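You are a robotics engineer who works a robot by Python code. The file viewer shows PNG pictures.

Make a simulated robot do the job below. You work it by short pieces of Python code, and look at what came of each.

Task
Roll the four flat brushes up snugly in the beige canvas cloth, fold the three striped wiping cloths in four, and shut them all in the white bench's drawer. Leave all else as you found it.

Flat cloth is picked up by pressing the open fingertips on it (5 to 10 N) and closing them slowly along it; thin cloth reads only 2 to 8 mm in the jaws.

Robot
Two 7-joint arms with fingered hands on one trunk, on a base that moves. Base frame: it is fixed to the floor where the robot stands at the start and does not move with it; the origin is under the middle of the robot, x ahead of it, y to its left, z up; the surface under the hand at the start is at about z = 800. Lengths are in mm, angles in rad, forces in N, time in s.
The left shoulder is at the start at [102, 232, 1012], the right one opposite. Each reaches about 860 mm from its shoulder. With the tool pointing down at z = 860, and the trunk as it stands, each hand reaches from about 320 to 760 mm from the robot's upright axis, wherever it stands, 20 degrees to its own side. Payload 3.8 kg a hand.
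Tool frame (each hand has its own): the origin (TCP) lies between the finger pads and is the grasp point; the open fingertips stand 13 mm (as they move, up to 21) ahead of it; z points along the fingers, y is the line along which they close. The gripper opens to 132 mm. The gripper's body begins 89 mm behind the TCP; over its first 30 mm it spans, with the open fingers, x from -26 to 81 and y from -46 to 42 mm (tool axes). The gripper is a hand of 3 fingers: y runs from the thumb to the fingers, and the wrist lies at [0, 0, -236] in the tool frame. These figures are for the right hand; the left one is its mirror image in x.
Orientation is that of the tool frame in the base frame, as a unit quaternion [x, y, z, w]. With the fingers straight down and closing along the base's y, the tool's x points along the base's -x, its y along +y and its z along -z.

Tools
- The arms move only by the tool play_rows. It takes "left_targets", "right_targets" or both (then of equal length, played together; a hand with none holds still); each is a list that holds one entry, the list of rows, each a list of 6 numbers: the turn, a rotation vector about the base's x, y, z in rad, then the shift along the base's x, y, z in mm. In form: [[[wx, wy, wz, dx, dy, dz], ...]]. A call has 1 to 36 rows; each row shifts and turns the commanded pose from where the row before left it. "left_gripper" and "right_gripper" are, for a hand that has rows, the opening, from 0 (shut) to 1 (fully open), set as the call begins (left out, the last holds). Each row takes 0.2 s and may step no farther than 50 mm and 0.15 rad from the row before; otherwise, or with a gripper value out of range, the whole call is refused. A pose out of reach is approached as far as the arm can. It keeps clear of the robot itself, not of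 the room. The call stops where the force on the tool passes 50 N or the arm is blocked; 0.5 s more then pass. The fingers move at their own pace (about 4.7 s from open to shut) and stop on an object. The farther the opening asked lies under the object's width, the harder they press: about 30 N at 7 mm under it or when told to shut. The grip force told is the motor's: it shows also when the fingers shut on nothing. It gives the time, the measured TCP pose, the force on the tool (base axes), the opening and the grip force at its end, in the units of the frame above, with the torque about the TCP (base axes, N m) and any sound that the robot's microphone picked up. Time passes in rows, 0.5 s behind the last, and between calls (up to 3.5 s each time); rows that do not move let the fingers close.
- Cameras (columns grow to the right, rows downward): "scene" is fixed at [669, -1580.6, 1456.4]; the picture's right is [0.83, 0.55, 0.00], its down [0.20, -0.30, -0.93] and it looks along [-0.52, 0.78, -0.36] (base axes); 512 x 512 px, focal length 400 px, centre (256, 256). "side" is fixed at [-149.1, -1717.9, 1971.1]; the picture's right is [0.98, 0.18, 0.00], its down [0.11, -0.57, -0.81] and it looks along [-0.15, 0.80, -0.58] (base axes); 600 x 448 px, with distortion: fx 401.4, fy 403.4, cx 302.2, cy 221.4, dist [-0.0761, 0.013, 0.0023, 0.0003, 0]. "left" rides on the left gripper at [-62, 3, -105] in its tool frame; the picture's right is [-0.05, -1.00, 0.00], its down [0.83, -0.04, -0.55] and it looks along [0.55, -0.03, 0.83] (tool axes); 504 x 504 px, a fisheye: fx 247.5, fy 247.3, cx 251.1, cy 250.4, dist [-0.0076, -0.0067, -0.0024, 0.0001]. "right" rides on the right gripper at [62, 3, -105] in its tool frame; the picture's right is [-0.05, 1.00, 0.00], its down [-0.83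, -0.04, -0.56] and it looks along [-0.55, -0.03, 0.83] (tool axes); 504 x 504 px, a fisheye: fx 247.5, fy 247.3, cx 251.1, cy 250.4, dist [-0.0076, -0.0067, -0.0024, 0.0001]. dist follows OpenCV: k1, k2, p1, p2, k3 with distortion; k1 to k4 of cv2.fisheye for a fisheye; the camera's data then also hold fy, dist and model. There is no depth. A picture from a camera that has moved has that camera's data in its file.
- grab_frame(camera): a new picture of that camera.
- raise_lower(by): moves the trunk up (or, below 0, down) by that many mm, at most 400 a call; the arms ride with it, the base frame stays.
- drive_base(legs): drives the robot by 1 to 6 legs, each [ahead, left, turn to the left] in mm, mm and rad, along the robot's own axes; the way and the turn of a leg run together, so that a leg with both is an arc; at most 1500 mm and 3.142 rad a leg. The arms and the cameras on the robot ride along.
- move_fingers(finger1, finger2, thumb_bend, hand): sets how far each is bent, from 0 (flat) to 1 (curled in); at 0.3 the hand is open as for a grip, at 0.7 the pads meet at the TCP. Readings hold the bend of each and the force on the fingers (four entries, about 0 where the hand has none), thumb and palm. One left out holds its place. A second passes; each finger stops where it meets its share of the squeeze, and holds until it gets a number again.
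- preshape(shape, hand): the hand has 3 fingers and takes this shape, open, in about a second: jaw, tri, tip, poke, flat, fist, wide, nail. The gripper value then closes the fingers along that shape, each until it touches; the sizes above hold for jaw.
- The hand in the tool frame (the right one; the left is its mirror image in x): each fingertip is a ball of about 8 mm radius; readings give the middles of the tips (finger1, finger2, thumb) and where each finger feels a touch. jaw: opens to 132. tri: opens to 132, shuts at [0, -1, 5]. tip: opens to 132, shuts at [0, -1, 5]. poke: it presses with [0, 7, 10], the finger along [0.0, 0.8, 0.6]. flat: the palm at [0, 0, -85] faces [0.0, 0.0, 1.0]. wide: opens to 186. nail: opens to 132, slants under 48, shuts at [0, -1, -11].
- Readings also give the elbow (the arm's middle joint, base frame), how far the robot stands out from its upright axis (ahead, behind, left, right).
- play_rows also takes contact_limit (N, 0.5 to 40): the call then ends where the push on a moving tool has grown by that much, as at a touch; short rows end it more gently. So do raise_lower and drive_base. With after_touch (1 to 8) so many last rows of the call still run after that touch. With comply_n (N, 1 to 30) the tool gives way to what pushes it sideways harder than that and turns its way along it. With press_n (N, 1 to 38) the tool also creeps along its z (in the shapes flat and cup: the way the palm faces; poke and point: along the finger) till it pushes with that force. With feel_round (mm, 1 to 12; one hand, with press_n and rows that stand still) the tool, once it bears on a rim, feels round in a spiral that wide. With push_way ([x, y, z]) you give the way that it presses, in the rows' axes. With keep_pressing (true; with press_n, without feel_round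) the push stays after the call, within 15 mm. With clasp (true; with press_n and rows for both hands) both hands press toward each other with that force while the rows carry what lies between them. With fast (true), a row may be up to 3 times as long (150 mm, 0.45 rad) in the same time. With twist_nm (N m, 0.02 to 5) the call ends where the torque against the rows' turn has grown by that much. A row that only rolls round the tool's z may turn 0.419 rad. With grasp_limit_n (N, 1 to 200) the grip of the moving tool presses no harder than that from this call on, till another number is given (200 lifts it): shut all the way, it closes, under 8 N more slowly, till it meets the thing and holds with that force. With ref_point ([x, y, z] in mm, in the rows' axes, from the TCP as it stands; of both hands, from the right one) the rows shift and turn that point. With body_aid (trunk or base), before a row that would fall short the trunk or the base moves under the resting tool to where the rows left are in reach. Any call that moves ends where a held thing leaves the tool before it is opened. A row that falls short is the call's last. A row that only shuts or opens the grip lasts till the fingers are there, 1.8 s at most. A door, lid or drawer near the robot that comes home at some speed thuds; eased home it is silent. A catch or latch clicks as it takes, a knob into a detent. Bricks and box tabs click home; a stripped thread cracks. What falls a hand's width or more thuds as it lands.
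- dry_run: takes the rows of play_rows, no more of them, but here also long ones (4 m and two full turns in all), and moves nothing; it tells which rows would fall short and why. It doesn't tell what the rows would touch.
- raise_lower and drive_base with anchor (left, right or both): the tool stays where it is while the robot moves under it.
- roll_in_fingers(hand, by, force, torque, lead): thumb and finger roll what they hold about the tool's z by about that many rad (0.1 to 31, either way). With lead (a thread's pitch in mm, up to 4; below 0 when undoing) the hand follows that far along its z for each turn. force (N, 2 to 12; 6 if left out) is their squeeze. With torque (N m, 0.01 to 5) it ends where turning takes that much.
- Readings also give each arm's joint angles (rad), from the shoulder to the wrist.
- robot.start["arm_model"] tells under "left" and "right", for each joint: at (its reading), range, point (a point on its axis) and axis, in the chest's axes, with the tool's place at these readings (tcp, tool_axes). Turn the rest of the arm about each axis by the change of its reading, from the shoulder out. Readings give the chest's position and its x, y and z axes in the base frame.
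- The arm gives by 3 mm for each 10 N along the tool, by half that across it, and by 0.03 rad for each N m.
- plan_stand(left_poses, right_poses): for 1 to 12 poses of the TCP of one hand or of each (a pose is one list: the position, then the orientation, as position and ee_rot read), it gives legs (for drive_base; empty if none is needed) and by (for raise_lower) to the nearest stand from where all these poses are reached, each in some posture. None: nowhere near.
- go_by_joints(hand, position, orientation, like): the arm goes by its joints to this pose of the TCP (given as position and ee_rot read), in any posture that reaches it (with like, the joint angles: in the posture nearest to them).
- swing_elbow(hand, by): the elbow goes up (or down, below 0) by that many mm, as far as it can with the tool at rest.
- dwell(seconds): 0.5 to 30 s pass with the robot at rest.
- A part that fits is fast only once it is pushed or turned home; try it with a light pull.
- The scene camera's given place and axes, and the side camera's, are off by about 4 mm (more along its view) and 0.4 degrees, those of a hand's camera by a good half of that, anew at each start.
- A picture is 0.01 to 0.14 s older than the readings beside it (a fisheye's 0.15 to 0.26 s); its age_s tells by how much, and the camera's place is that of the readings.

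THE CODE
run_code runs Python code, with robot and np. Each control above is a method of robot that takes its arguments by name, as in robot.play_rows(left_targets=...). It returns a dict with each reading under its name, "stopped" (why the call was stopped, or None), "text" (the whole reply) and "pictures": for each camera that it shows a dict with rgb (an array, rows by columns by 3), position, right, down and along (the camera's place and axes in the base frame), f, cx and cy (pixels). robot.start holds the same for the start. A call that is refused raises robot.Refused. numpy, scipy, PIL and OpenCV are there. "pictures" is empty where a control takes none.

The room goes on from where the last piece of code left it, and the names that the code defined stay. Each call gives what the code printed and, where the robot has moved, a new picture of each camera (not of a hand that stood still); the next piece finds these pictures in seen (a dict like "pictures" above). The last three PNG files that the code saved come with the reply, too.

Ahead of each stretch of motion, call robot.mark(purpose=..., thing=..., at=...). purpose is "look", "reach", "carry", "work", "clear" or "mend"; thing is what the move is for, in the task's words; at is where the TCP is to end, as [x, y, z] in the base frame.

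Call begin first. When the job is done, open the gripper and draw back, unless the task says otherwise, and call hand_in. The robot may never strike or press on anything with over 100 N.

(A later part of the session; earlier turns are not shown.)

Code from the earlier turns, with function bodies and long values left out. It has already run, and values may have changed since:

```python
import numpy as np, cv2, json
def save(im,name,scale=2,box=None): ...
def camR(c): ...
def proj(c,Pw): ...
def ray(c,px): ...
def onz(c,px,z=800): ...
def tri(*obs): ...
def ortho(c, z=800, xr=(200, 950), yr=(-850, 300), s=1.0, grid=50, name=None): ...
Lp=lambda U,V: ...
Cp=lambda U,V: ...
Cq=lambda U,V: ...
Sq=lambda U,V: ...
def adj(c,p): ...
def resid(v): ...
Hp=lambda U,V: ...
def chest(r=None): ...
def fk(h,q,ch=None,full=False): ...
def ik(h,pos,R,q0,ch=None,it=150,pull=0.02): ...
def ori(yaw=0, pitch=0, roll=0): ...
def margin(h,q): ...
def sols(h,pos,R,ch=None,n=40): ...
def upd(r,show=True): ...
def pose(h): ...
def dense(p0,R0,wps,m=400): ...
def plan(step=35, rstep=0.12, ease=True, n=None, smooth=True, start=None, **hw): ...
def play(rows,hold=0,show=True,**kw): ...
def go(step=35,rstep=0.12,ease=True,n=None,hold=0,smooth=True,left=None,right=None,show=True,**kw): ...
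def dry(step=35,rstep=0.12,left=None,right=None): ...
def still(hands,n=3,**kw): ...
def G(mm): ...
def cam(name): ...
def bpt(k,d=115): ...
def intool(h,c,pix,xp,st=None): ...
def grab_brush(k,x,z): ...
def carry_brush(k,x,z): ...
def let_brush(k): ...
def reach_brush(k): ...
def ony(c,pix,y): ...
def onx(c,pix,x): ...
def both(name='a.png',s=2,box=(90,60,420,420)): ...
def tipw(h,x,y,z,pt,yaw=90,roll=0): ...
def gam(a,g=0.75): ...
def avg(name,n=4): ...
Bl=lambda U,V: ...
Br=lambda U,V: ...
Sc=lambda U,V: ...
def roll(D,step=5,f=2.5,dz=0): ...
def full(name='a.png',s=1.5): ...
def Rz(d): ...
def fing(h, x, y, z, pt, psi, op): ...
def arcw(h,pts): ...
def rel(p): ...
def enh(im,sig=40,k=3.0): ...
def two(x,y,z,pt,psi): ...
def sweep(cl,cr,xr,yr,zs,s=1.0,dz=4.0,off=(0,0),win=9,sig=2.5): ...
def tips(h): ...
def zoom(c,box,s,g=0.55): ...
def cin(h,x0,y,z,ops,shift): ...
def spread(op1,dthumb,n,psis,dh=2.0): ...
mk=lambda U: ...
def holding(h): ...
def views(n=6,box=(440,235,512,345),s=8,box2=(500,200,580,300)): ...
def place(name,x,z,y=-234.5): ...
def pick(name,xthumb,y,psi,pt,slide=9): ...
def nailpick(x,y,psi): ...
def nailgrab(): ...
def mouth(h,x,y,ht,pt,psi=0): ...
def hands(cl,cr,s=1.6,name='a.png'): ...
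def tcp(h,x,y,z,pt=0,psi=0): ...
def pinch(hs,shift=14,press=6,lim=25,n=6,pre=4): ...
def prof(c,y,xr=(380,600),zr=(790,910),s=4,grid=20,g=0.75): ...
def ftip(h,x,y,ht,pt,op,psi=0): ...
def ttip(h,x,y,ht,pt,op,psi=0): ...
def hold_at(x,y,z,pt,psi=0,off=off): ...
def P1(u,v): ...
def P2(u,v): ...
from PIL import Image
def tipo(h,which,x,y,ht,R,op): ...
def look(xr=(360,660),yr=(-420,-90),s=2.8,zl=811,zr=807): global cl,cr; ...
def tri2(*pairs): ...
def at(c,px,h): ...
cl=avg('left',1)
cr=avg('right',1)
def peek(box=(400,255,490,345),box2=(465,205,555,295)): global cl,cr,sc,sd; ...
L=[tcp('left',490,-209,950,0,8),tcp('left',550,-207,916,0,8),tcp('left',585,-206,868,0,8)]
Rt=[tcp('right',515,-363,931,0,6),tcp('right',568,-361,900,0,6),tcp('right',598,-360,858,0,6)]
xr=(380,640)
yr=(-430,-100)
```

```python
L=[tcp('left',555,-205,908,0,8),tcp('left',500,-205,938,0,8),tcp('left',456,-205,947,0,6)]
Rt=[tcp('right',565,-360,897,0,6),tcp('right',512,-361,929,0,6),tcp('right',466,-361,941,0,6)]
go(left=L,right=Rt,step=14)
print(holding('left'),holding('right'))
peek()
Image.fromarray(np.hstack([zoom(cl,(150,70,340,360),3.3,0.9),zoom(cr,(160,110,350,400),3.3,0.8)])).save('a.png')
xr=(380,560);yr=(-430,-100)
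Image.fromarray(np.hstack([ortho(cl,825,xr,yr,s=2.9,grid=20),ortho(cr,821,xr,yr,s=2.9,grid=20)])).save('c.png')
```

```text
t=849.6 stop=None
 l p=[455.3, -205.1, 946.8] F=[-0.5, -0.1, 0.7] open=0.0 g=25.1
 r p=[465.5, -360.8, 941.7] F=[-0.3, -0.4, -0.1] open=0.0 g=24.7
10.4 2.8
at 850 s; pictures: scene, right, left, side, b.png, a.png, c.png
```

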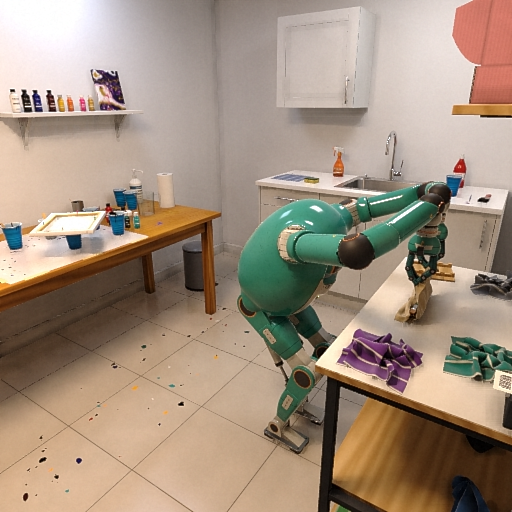

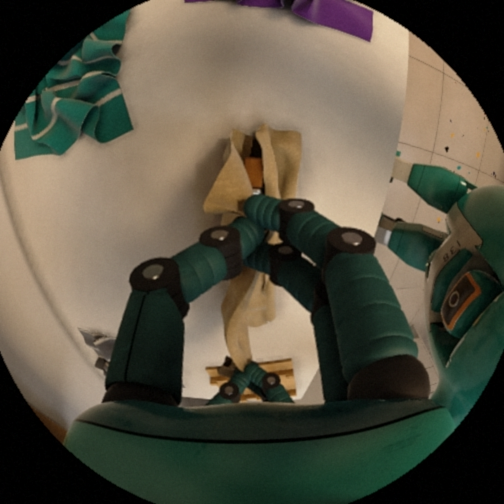

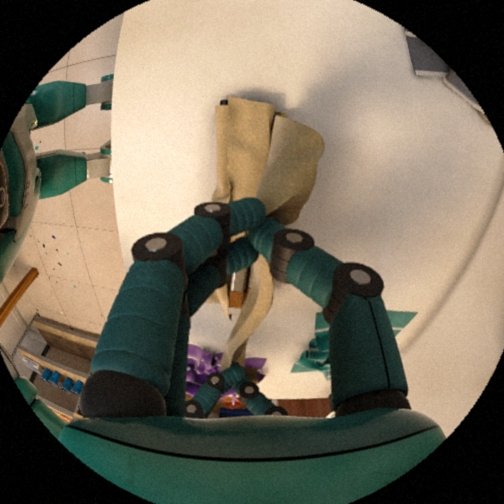

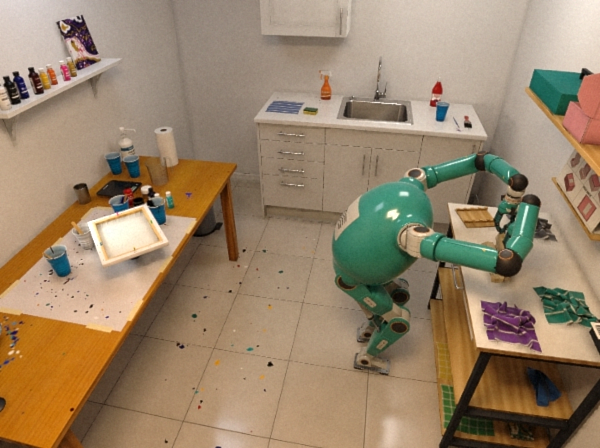

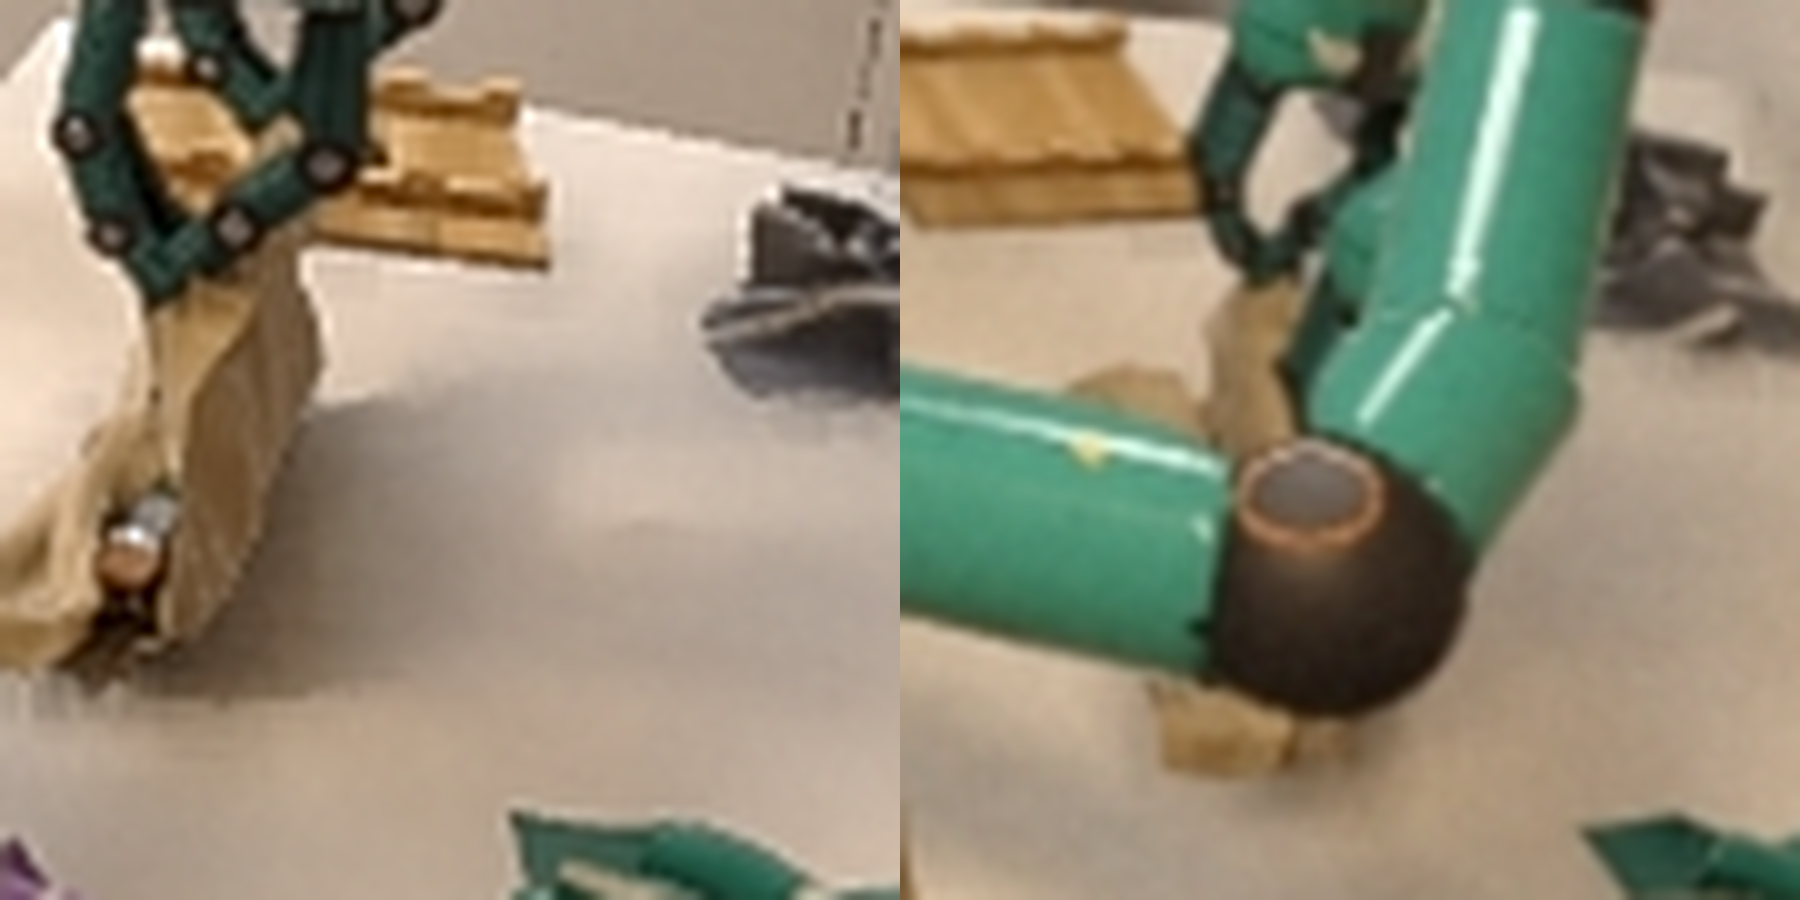

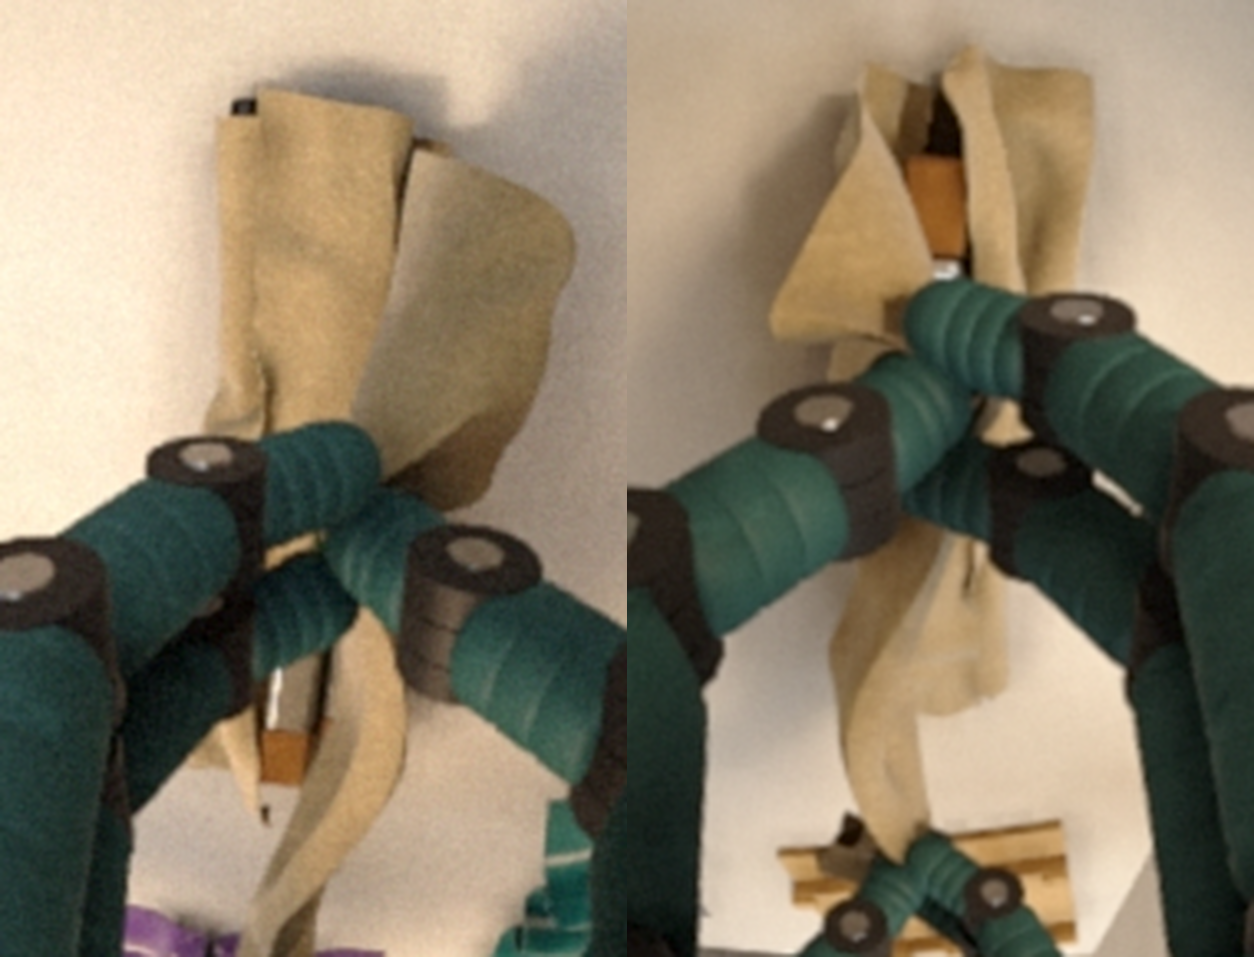

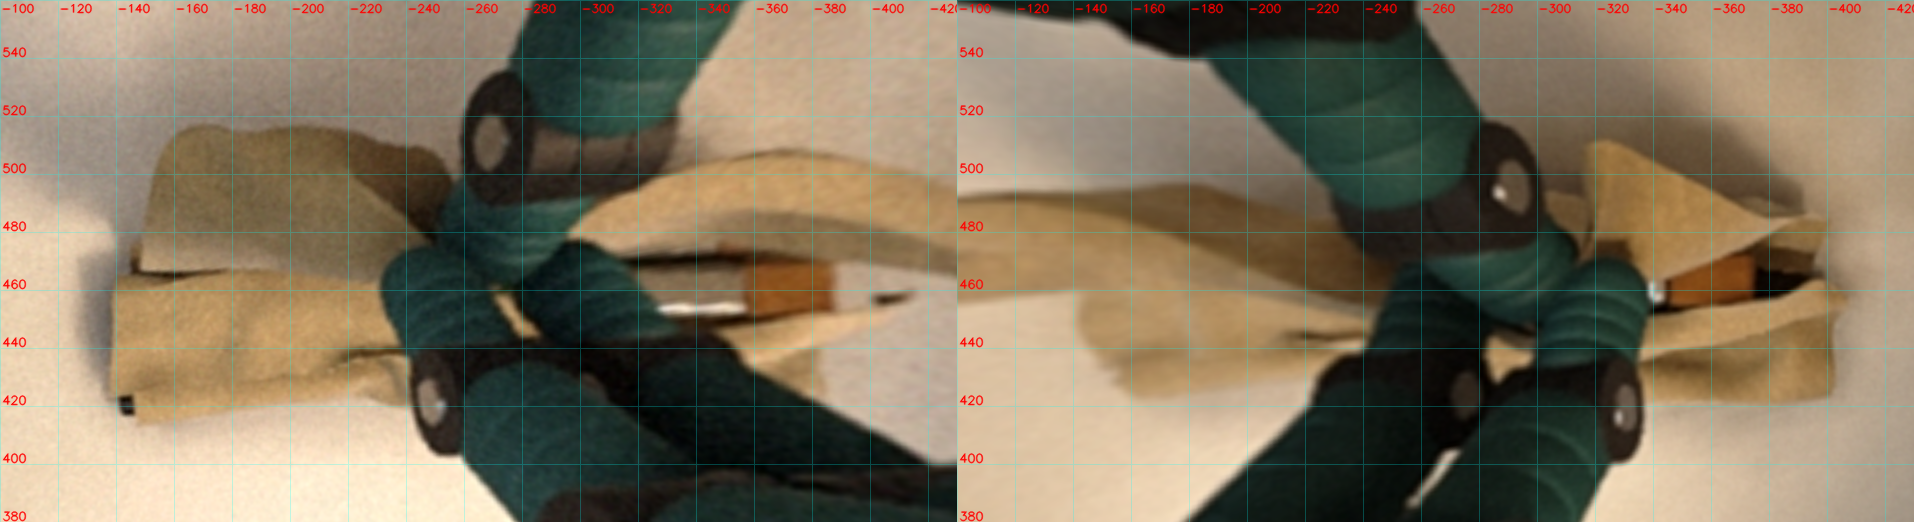

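```python
L=[tcp('left',448,-205,968,0,4),tcp('left',440,-205,988,0,2)]
Rt=[tcp('right',460,-361,958,0,4),tcp('right',452,-361,974,0,2)]
go(left=L,right=Rt,step=6)
print(holding('left'),holding('right'))
peek(box=(385,245,475,335),box2=(455,200,545,290))
Image.fromarray(np.hstack([zoom(cl,(150,70,340,360),3.3,0.9),zoom(cr,(160,110,350,400),3.3,0.8)])).save('a.png')
xr=(360,540);yr=(-430,-100)
Image.fromarray(np.hstack([ortho(cl,822,xr,yr,s=2.9,grid=20),ortho(cr,818,xr,yr,s=2.9,grid=20)])).save('c.png')
```

```text
t=852.1 stop=None
 l p=[439.6, -205.3, 988.6] F=[-0.1, 0.0, 1.2] open=0.0 g=24.7
 r p=[451.7, -361.1, 973.8] F=[-0.5, -0.6, -0.3] open=0.0 g=24.6
10.4 4.5
at 852 s; pictures: scene, right, left, side, b.png, a.png, c.png
```

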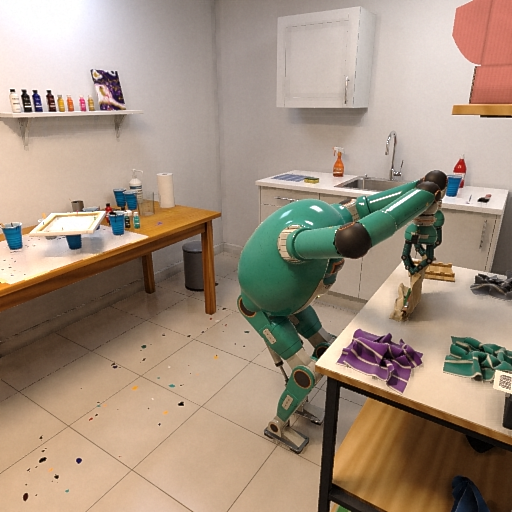

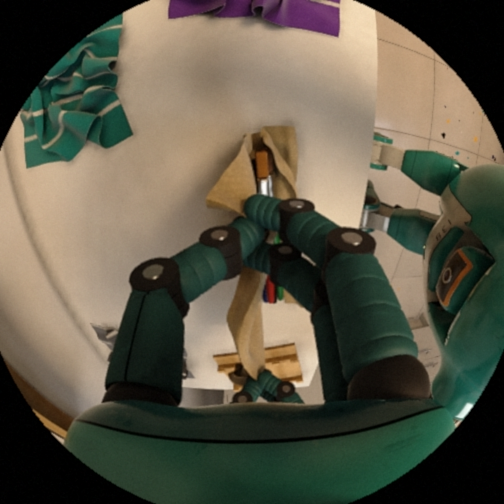

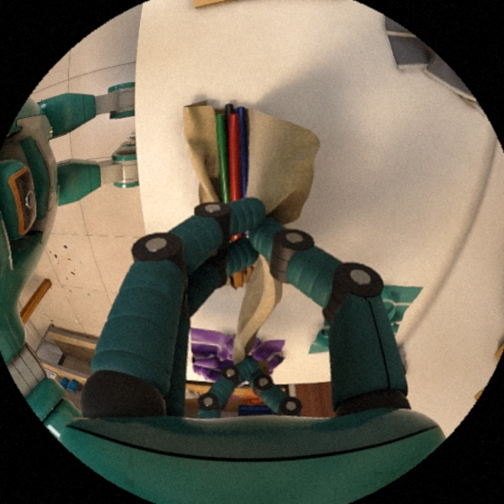

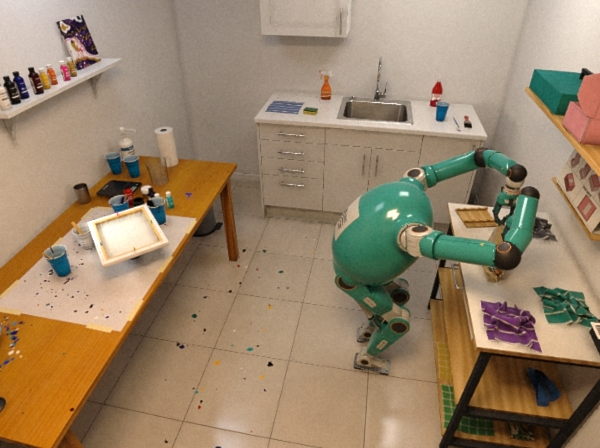

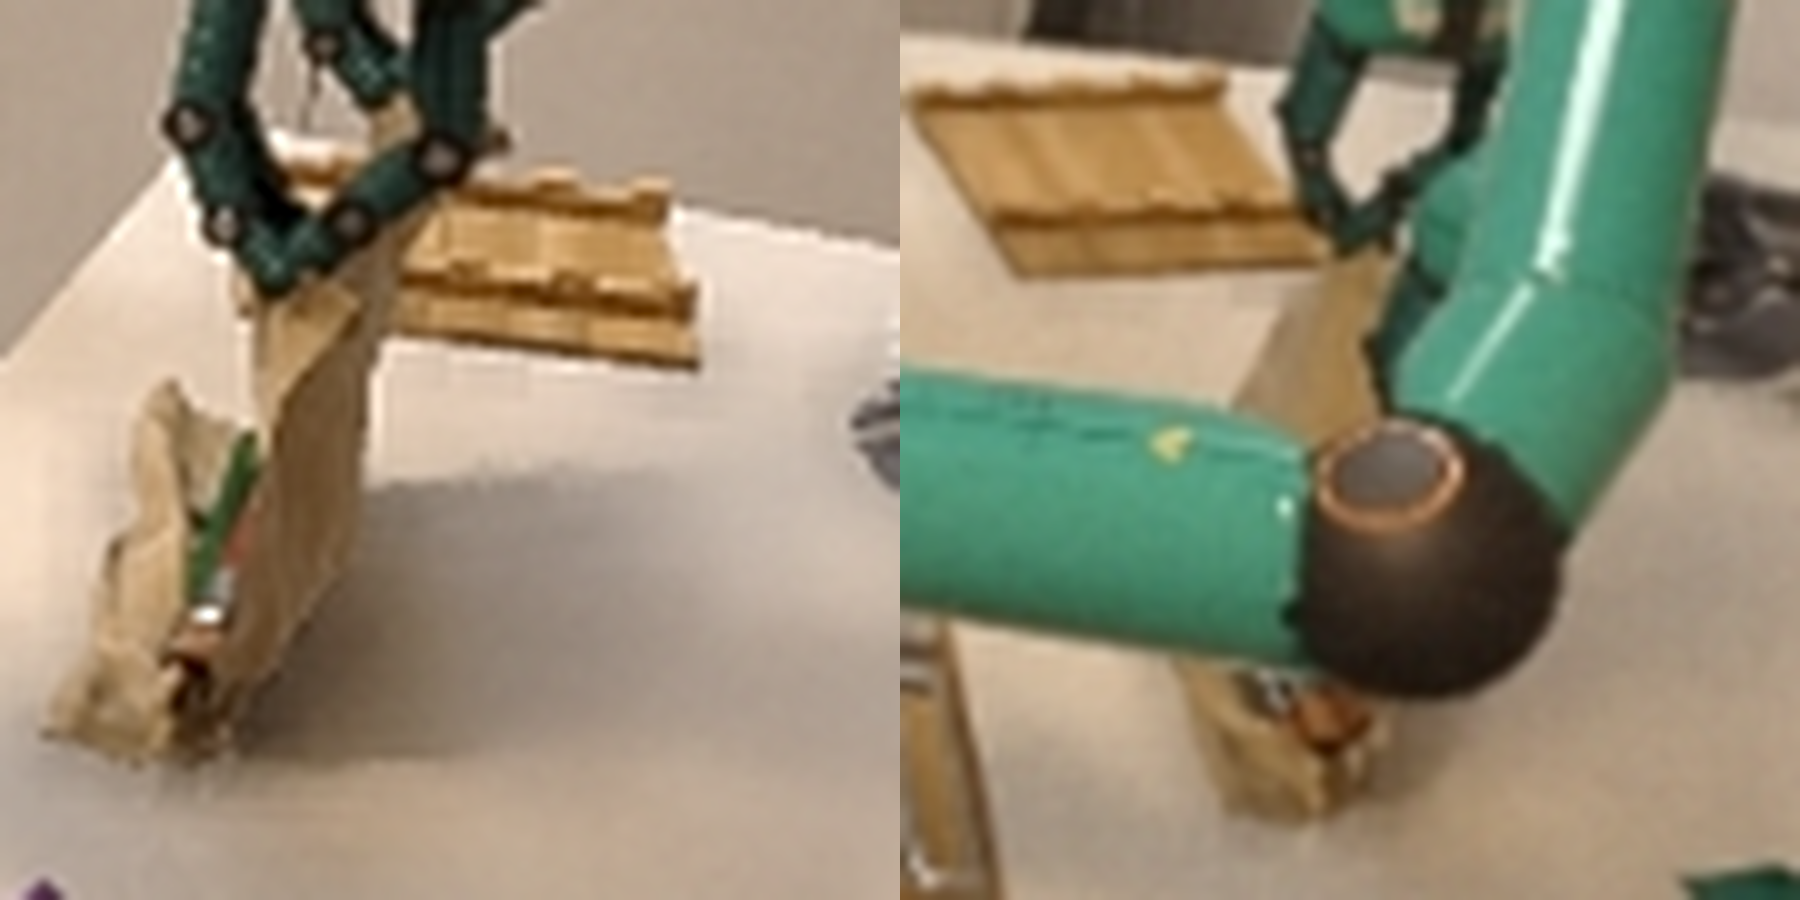

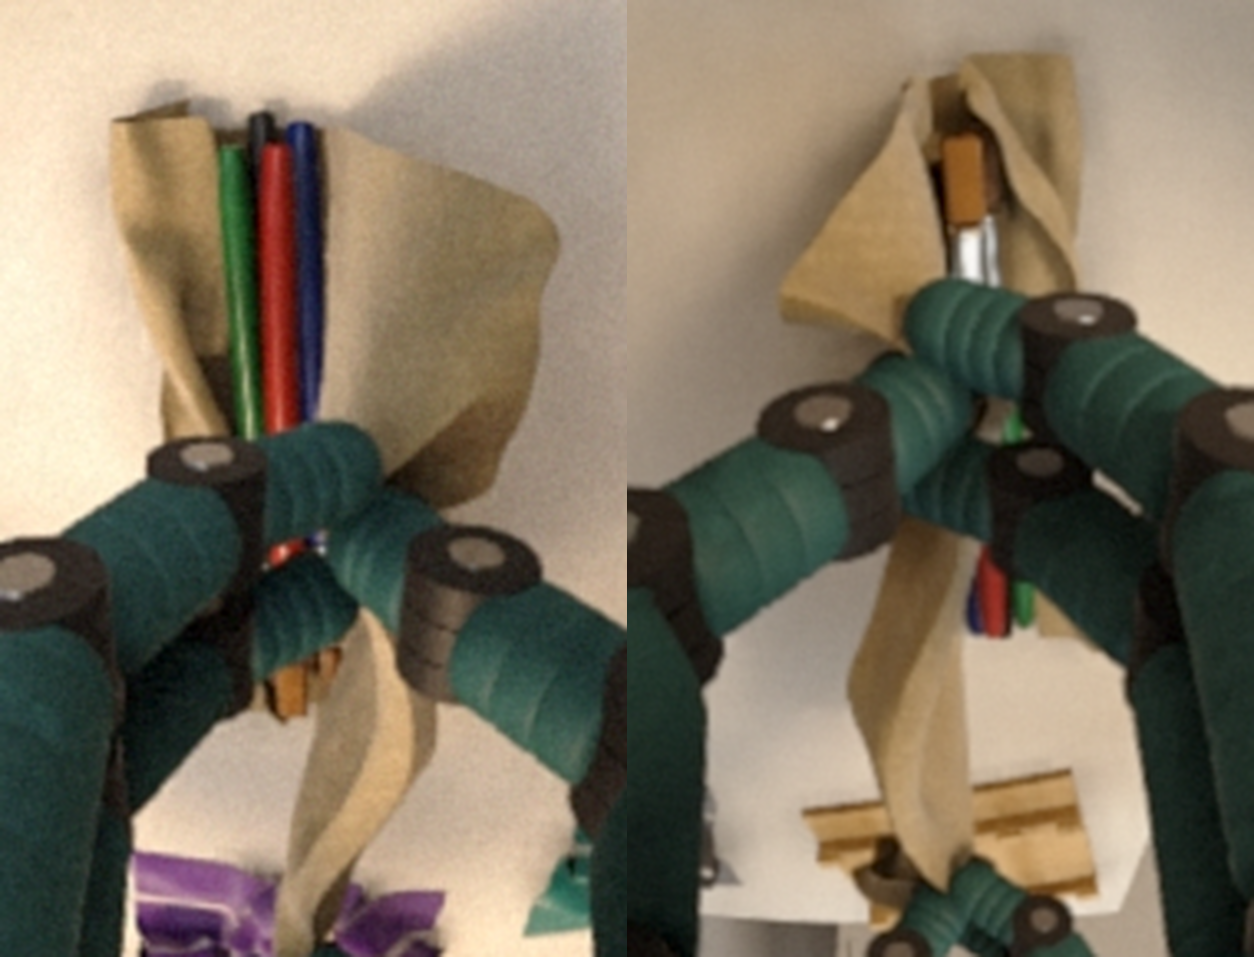

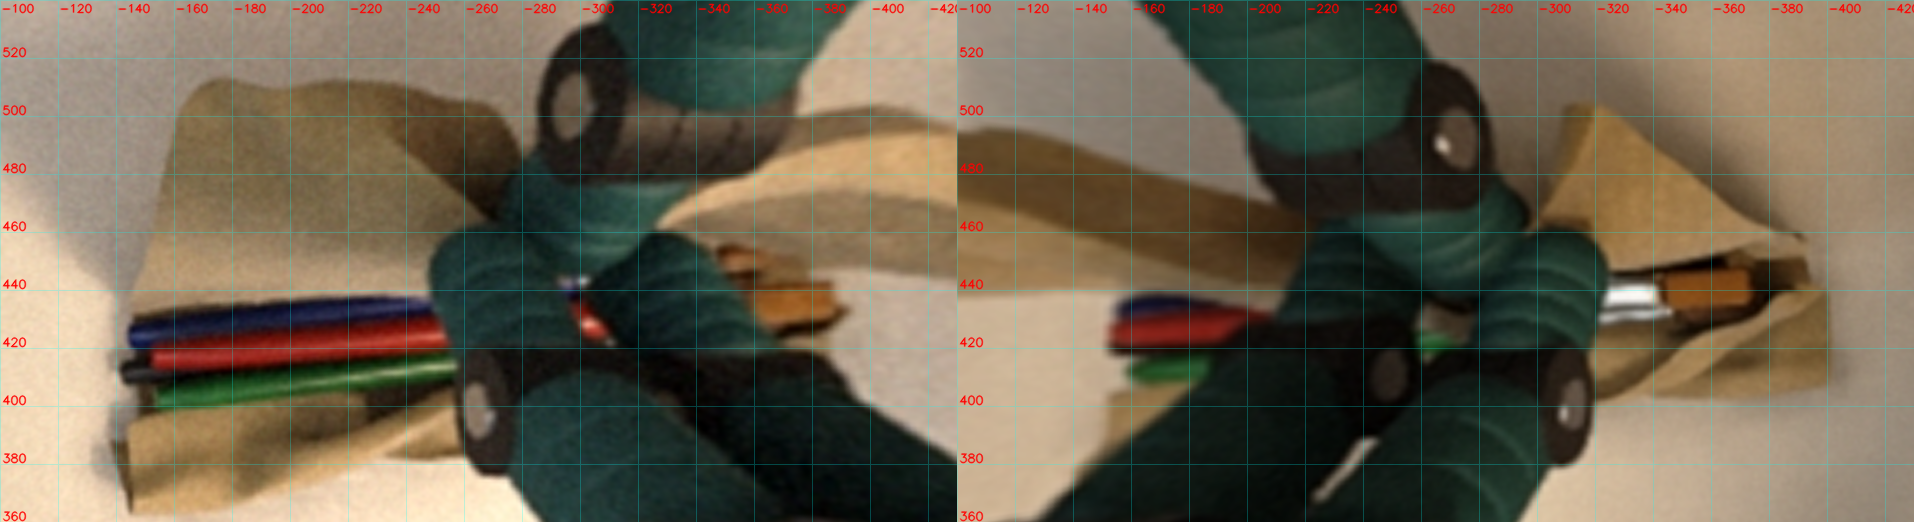

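```python
L=[tcp('left',515,-203,966,0,3),tcp('left',580,-198,906,0,4),tcp('left',616,-192,858,0,4),tcp('left',640,-182,842,0,4)]
Rt=[tcp('right',526,-359,950,0,2),tcp('right',588,-354,895,0,2),tcp('right',620,-348,852,0,2),tcp('right',644,-338,838,0,2)]
dry(left=L,right=Rt,step=16)
go(left=L,right=Rt,step=16)
print(holding('left'),holding('right'))
peek(box=(390,265,480,345),box2=(455,215,545,295))
xr=(360,680);yr=(-420,-80)
Image.fromarray(np.hstack([ortho(cl,818,xr,yr,s=2.8,grid=20),ortho(cr,814,xr,yr,s=2.8,grid=20)])).save('c.png')
```

```text
18 rows: every row is in reach
left fingertips at the last pose, as now bent (base frame): [[636.0, -170.0, 836.0], [637.0, -194.0, 836.0], [646.0, -181.0, 837.0]]
right fingertips at the last pose, as now bent (base frame): [[640.0, -350.0, 832.0], [646.0, -326.0, 835.0], [647.0, -338.0, 834.0]]
t=856.4 stop=None
 l p=[640.2, -182.3, 842.0] F=[-0.6, 0.1, 1.0] open=0.0 g=25.2
 r p=[644.2, -338.3, 838.1] F=[-0.7, -0.6, -0.1] open=0.0 g=25.5
10.4 4.5
at 857 s; pictures: scene, right, left, side, a.png, c.png
```

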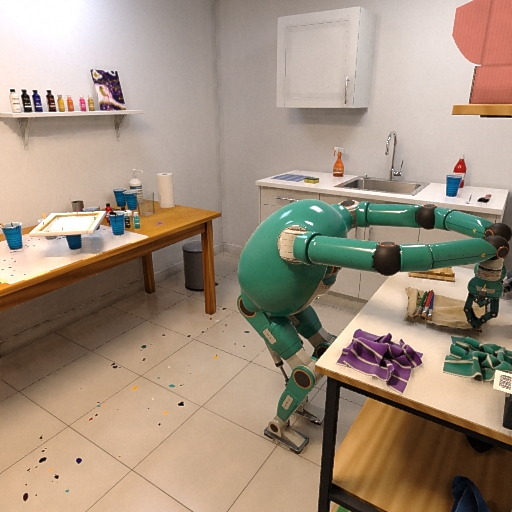

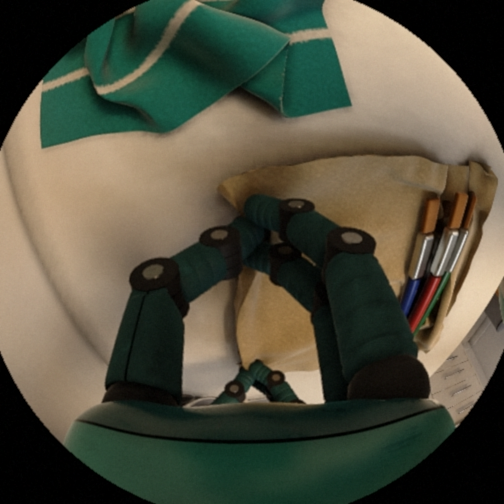

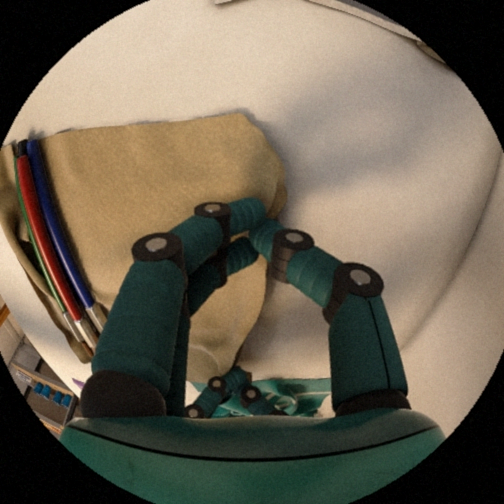

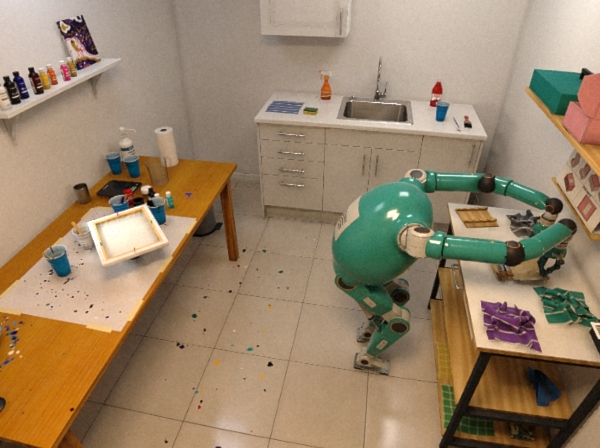

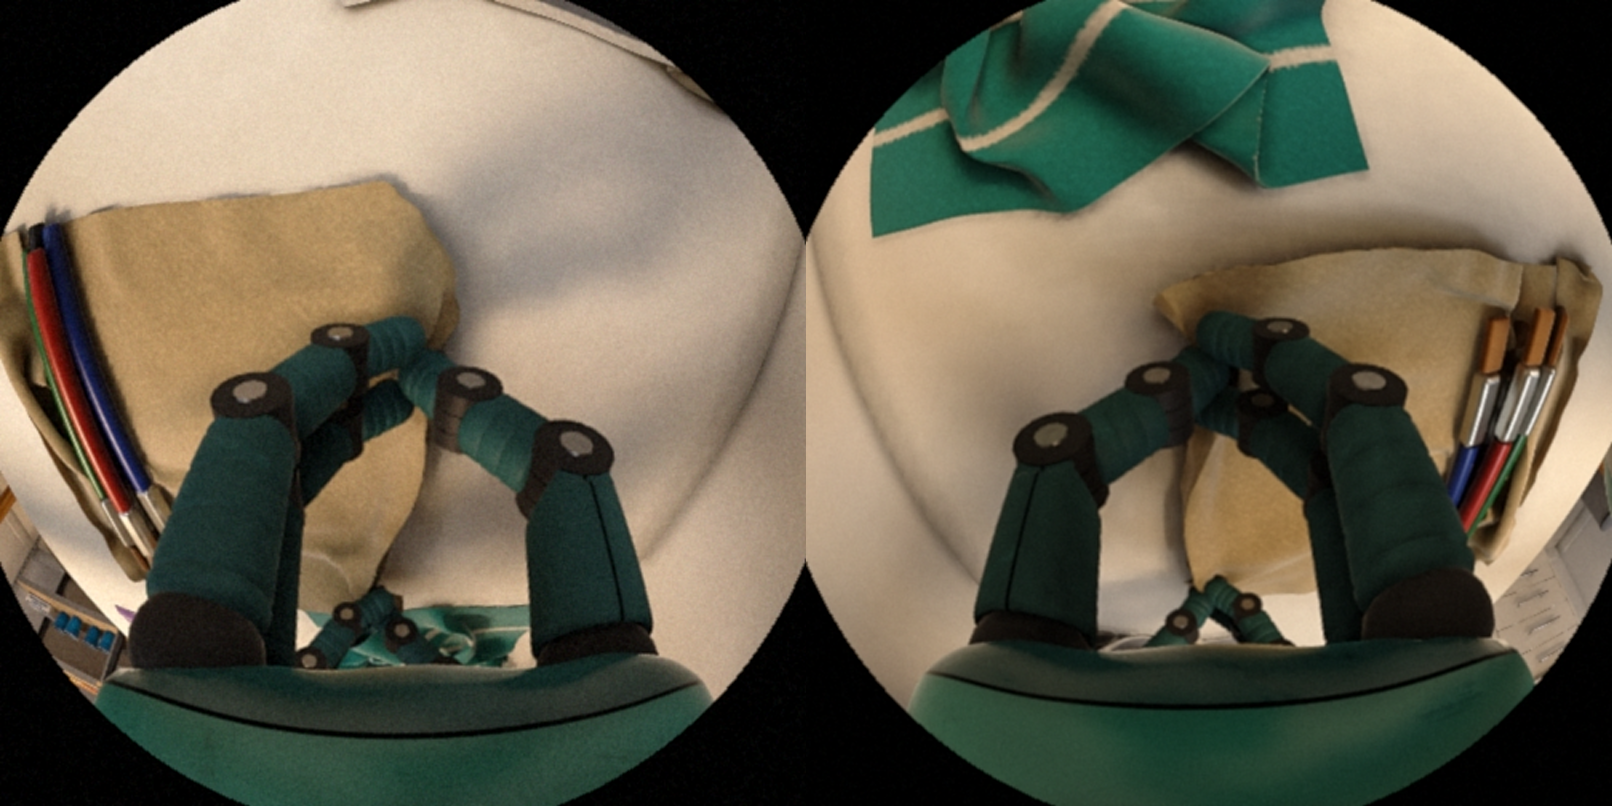

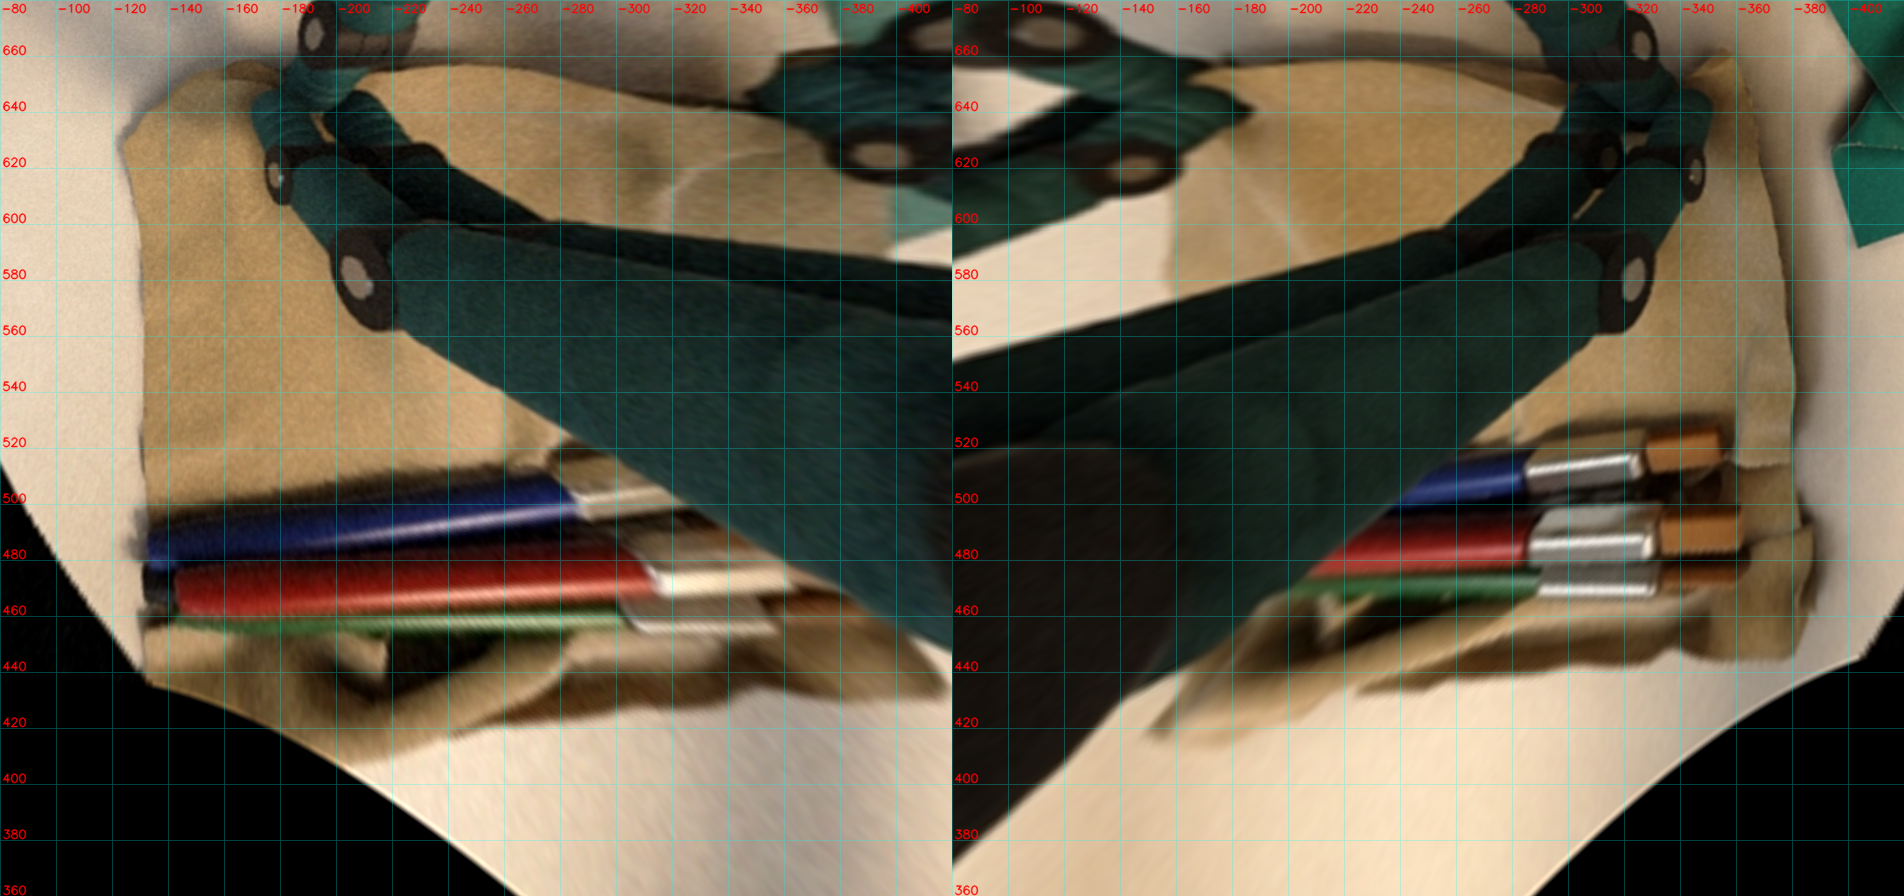

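```python
robot.mark(purpose='clear',thing='canvas cloth',at=[628,-182,860])
go(left=[tcp('left',628,-182,826,0,4)],right=[tcp('right',630,-338,822,0,2)],n=3,ease=False,show=False)
still(['left','right'],4,left_gripper=G(24),right_gripper=G(24),show=False)
robot.mark(purpose='reach',thing='canvas cloth',at=[425,-160,885])
L=[tcp('left',626,-182,862,0,4),tcp('left',520,-170,892,2,2),tcp('left',425,-160,884,4,0)]
Rt=[tcp('right',628,-338,858,0,2),tcp('right',535,-345,890,2,2),tcp('right',450,-350,882,4,0)]
go(left=L,right=Rt,step=30,left_gripper=G(44),right_gripper=G(44))
peek(box=(390,265,480,355),box2=(455,215,545,305))
cl=avg('left',3); cr=avg('right',3); hands(cl,cr)
xr=(360,690);yr=(-420,-80)
Image.fromarray(np.hstack([ortho(cl,818,xr,yr,s=2.8,grid=20),ortho(cr,814,xr,yr,s=2.8,grid=20)])).save('c.png')
```

```text
t=861.7 stop=None
 l p=[424.9, -159.6, 884.2] F=[-0.7, -0.5, 1.0] open=43.5 g=0.0
 r p=[449.9, -349.5, 881.7] F=[-0.7, -0.8, -0.3] open=43.5 g=0.1
at 862 s; pictures: scene, right, left, side, b.png, a.png, c.png
```

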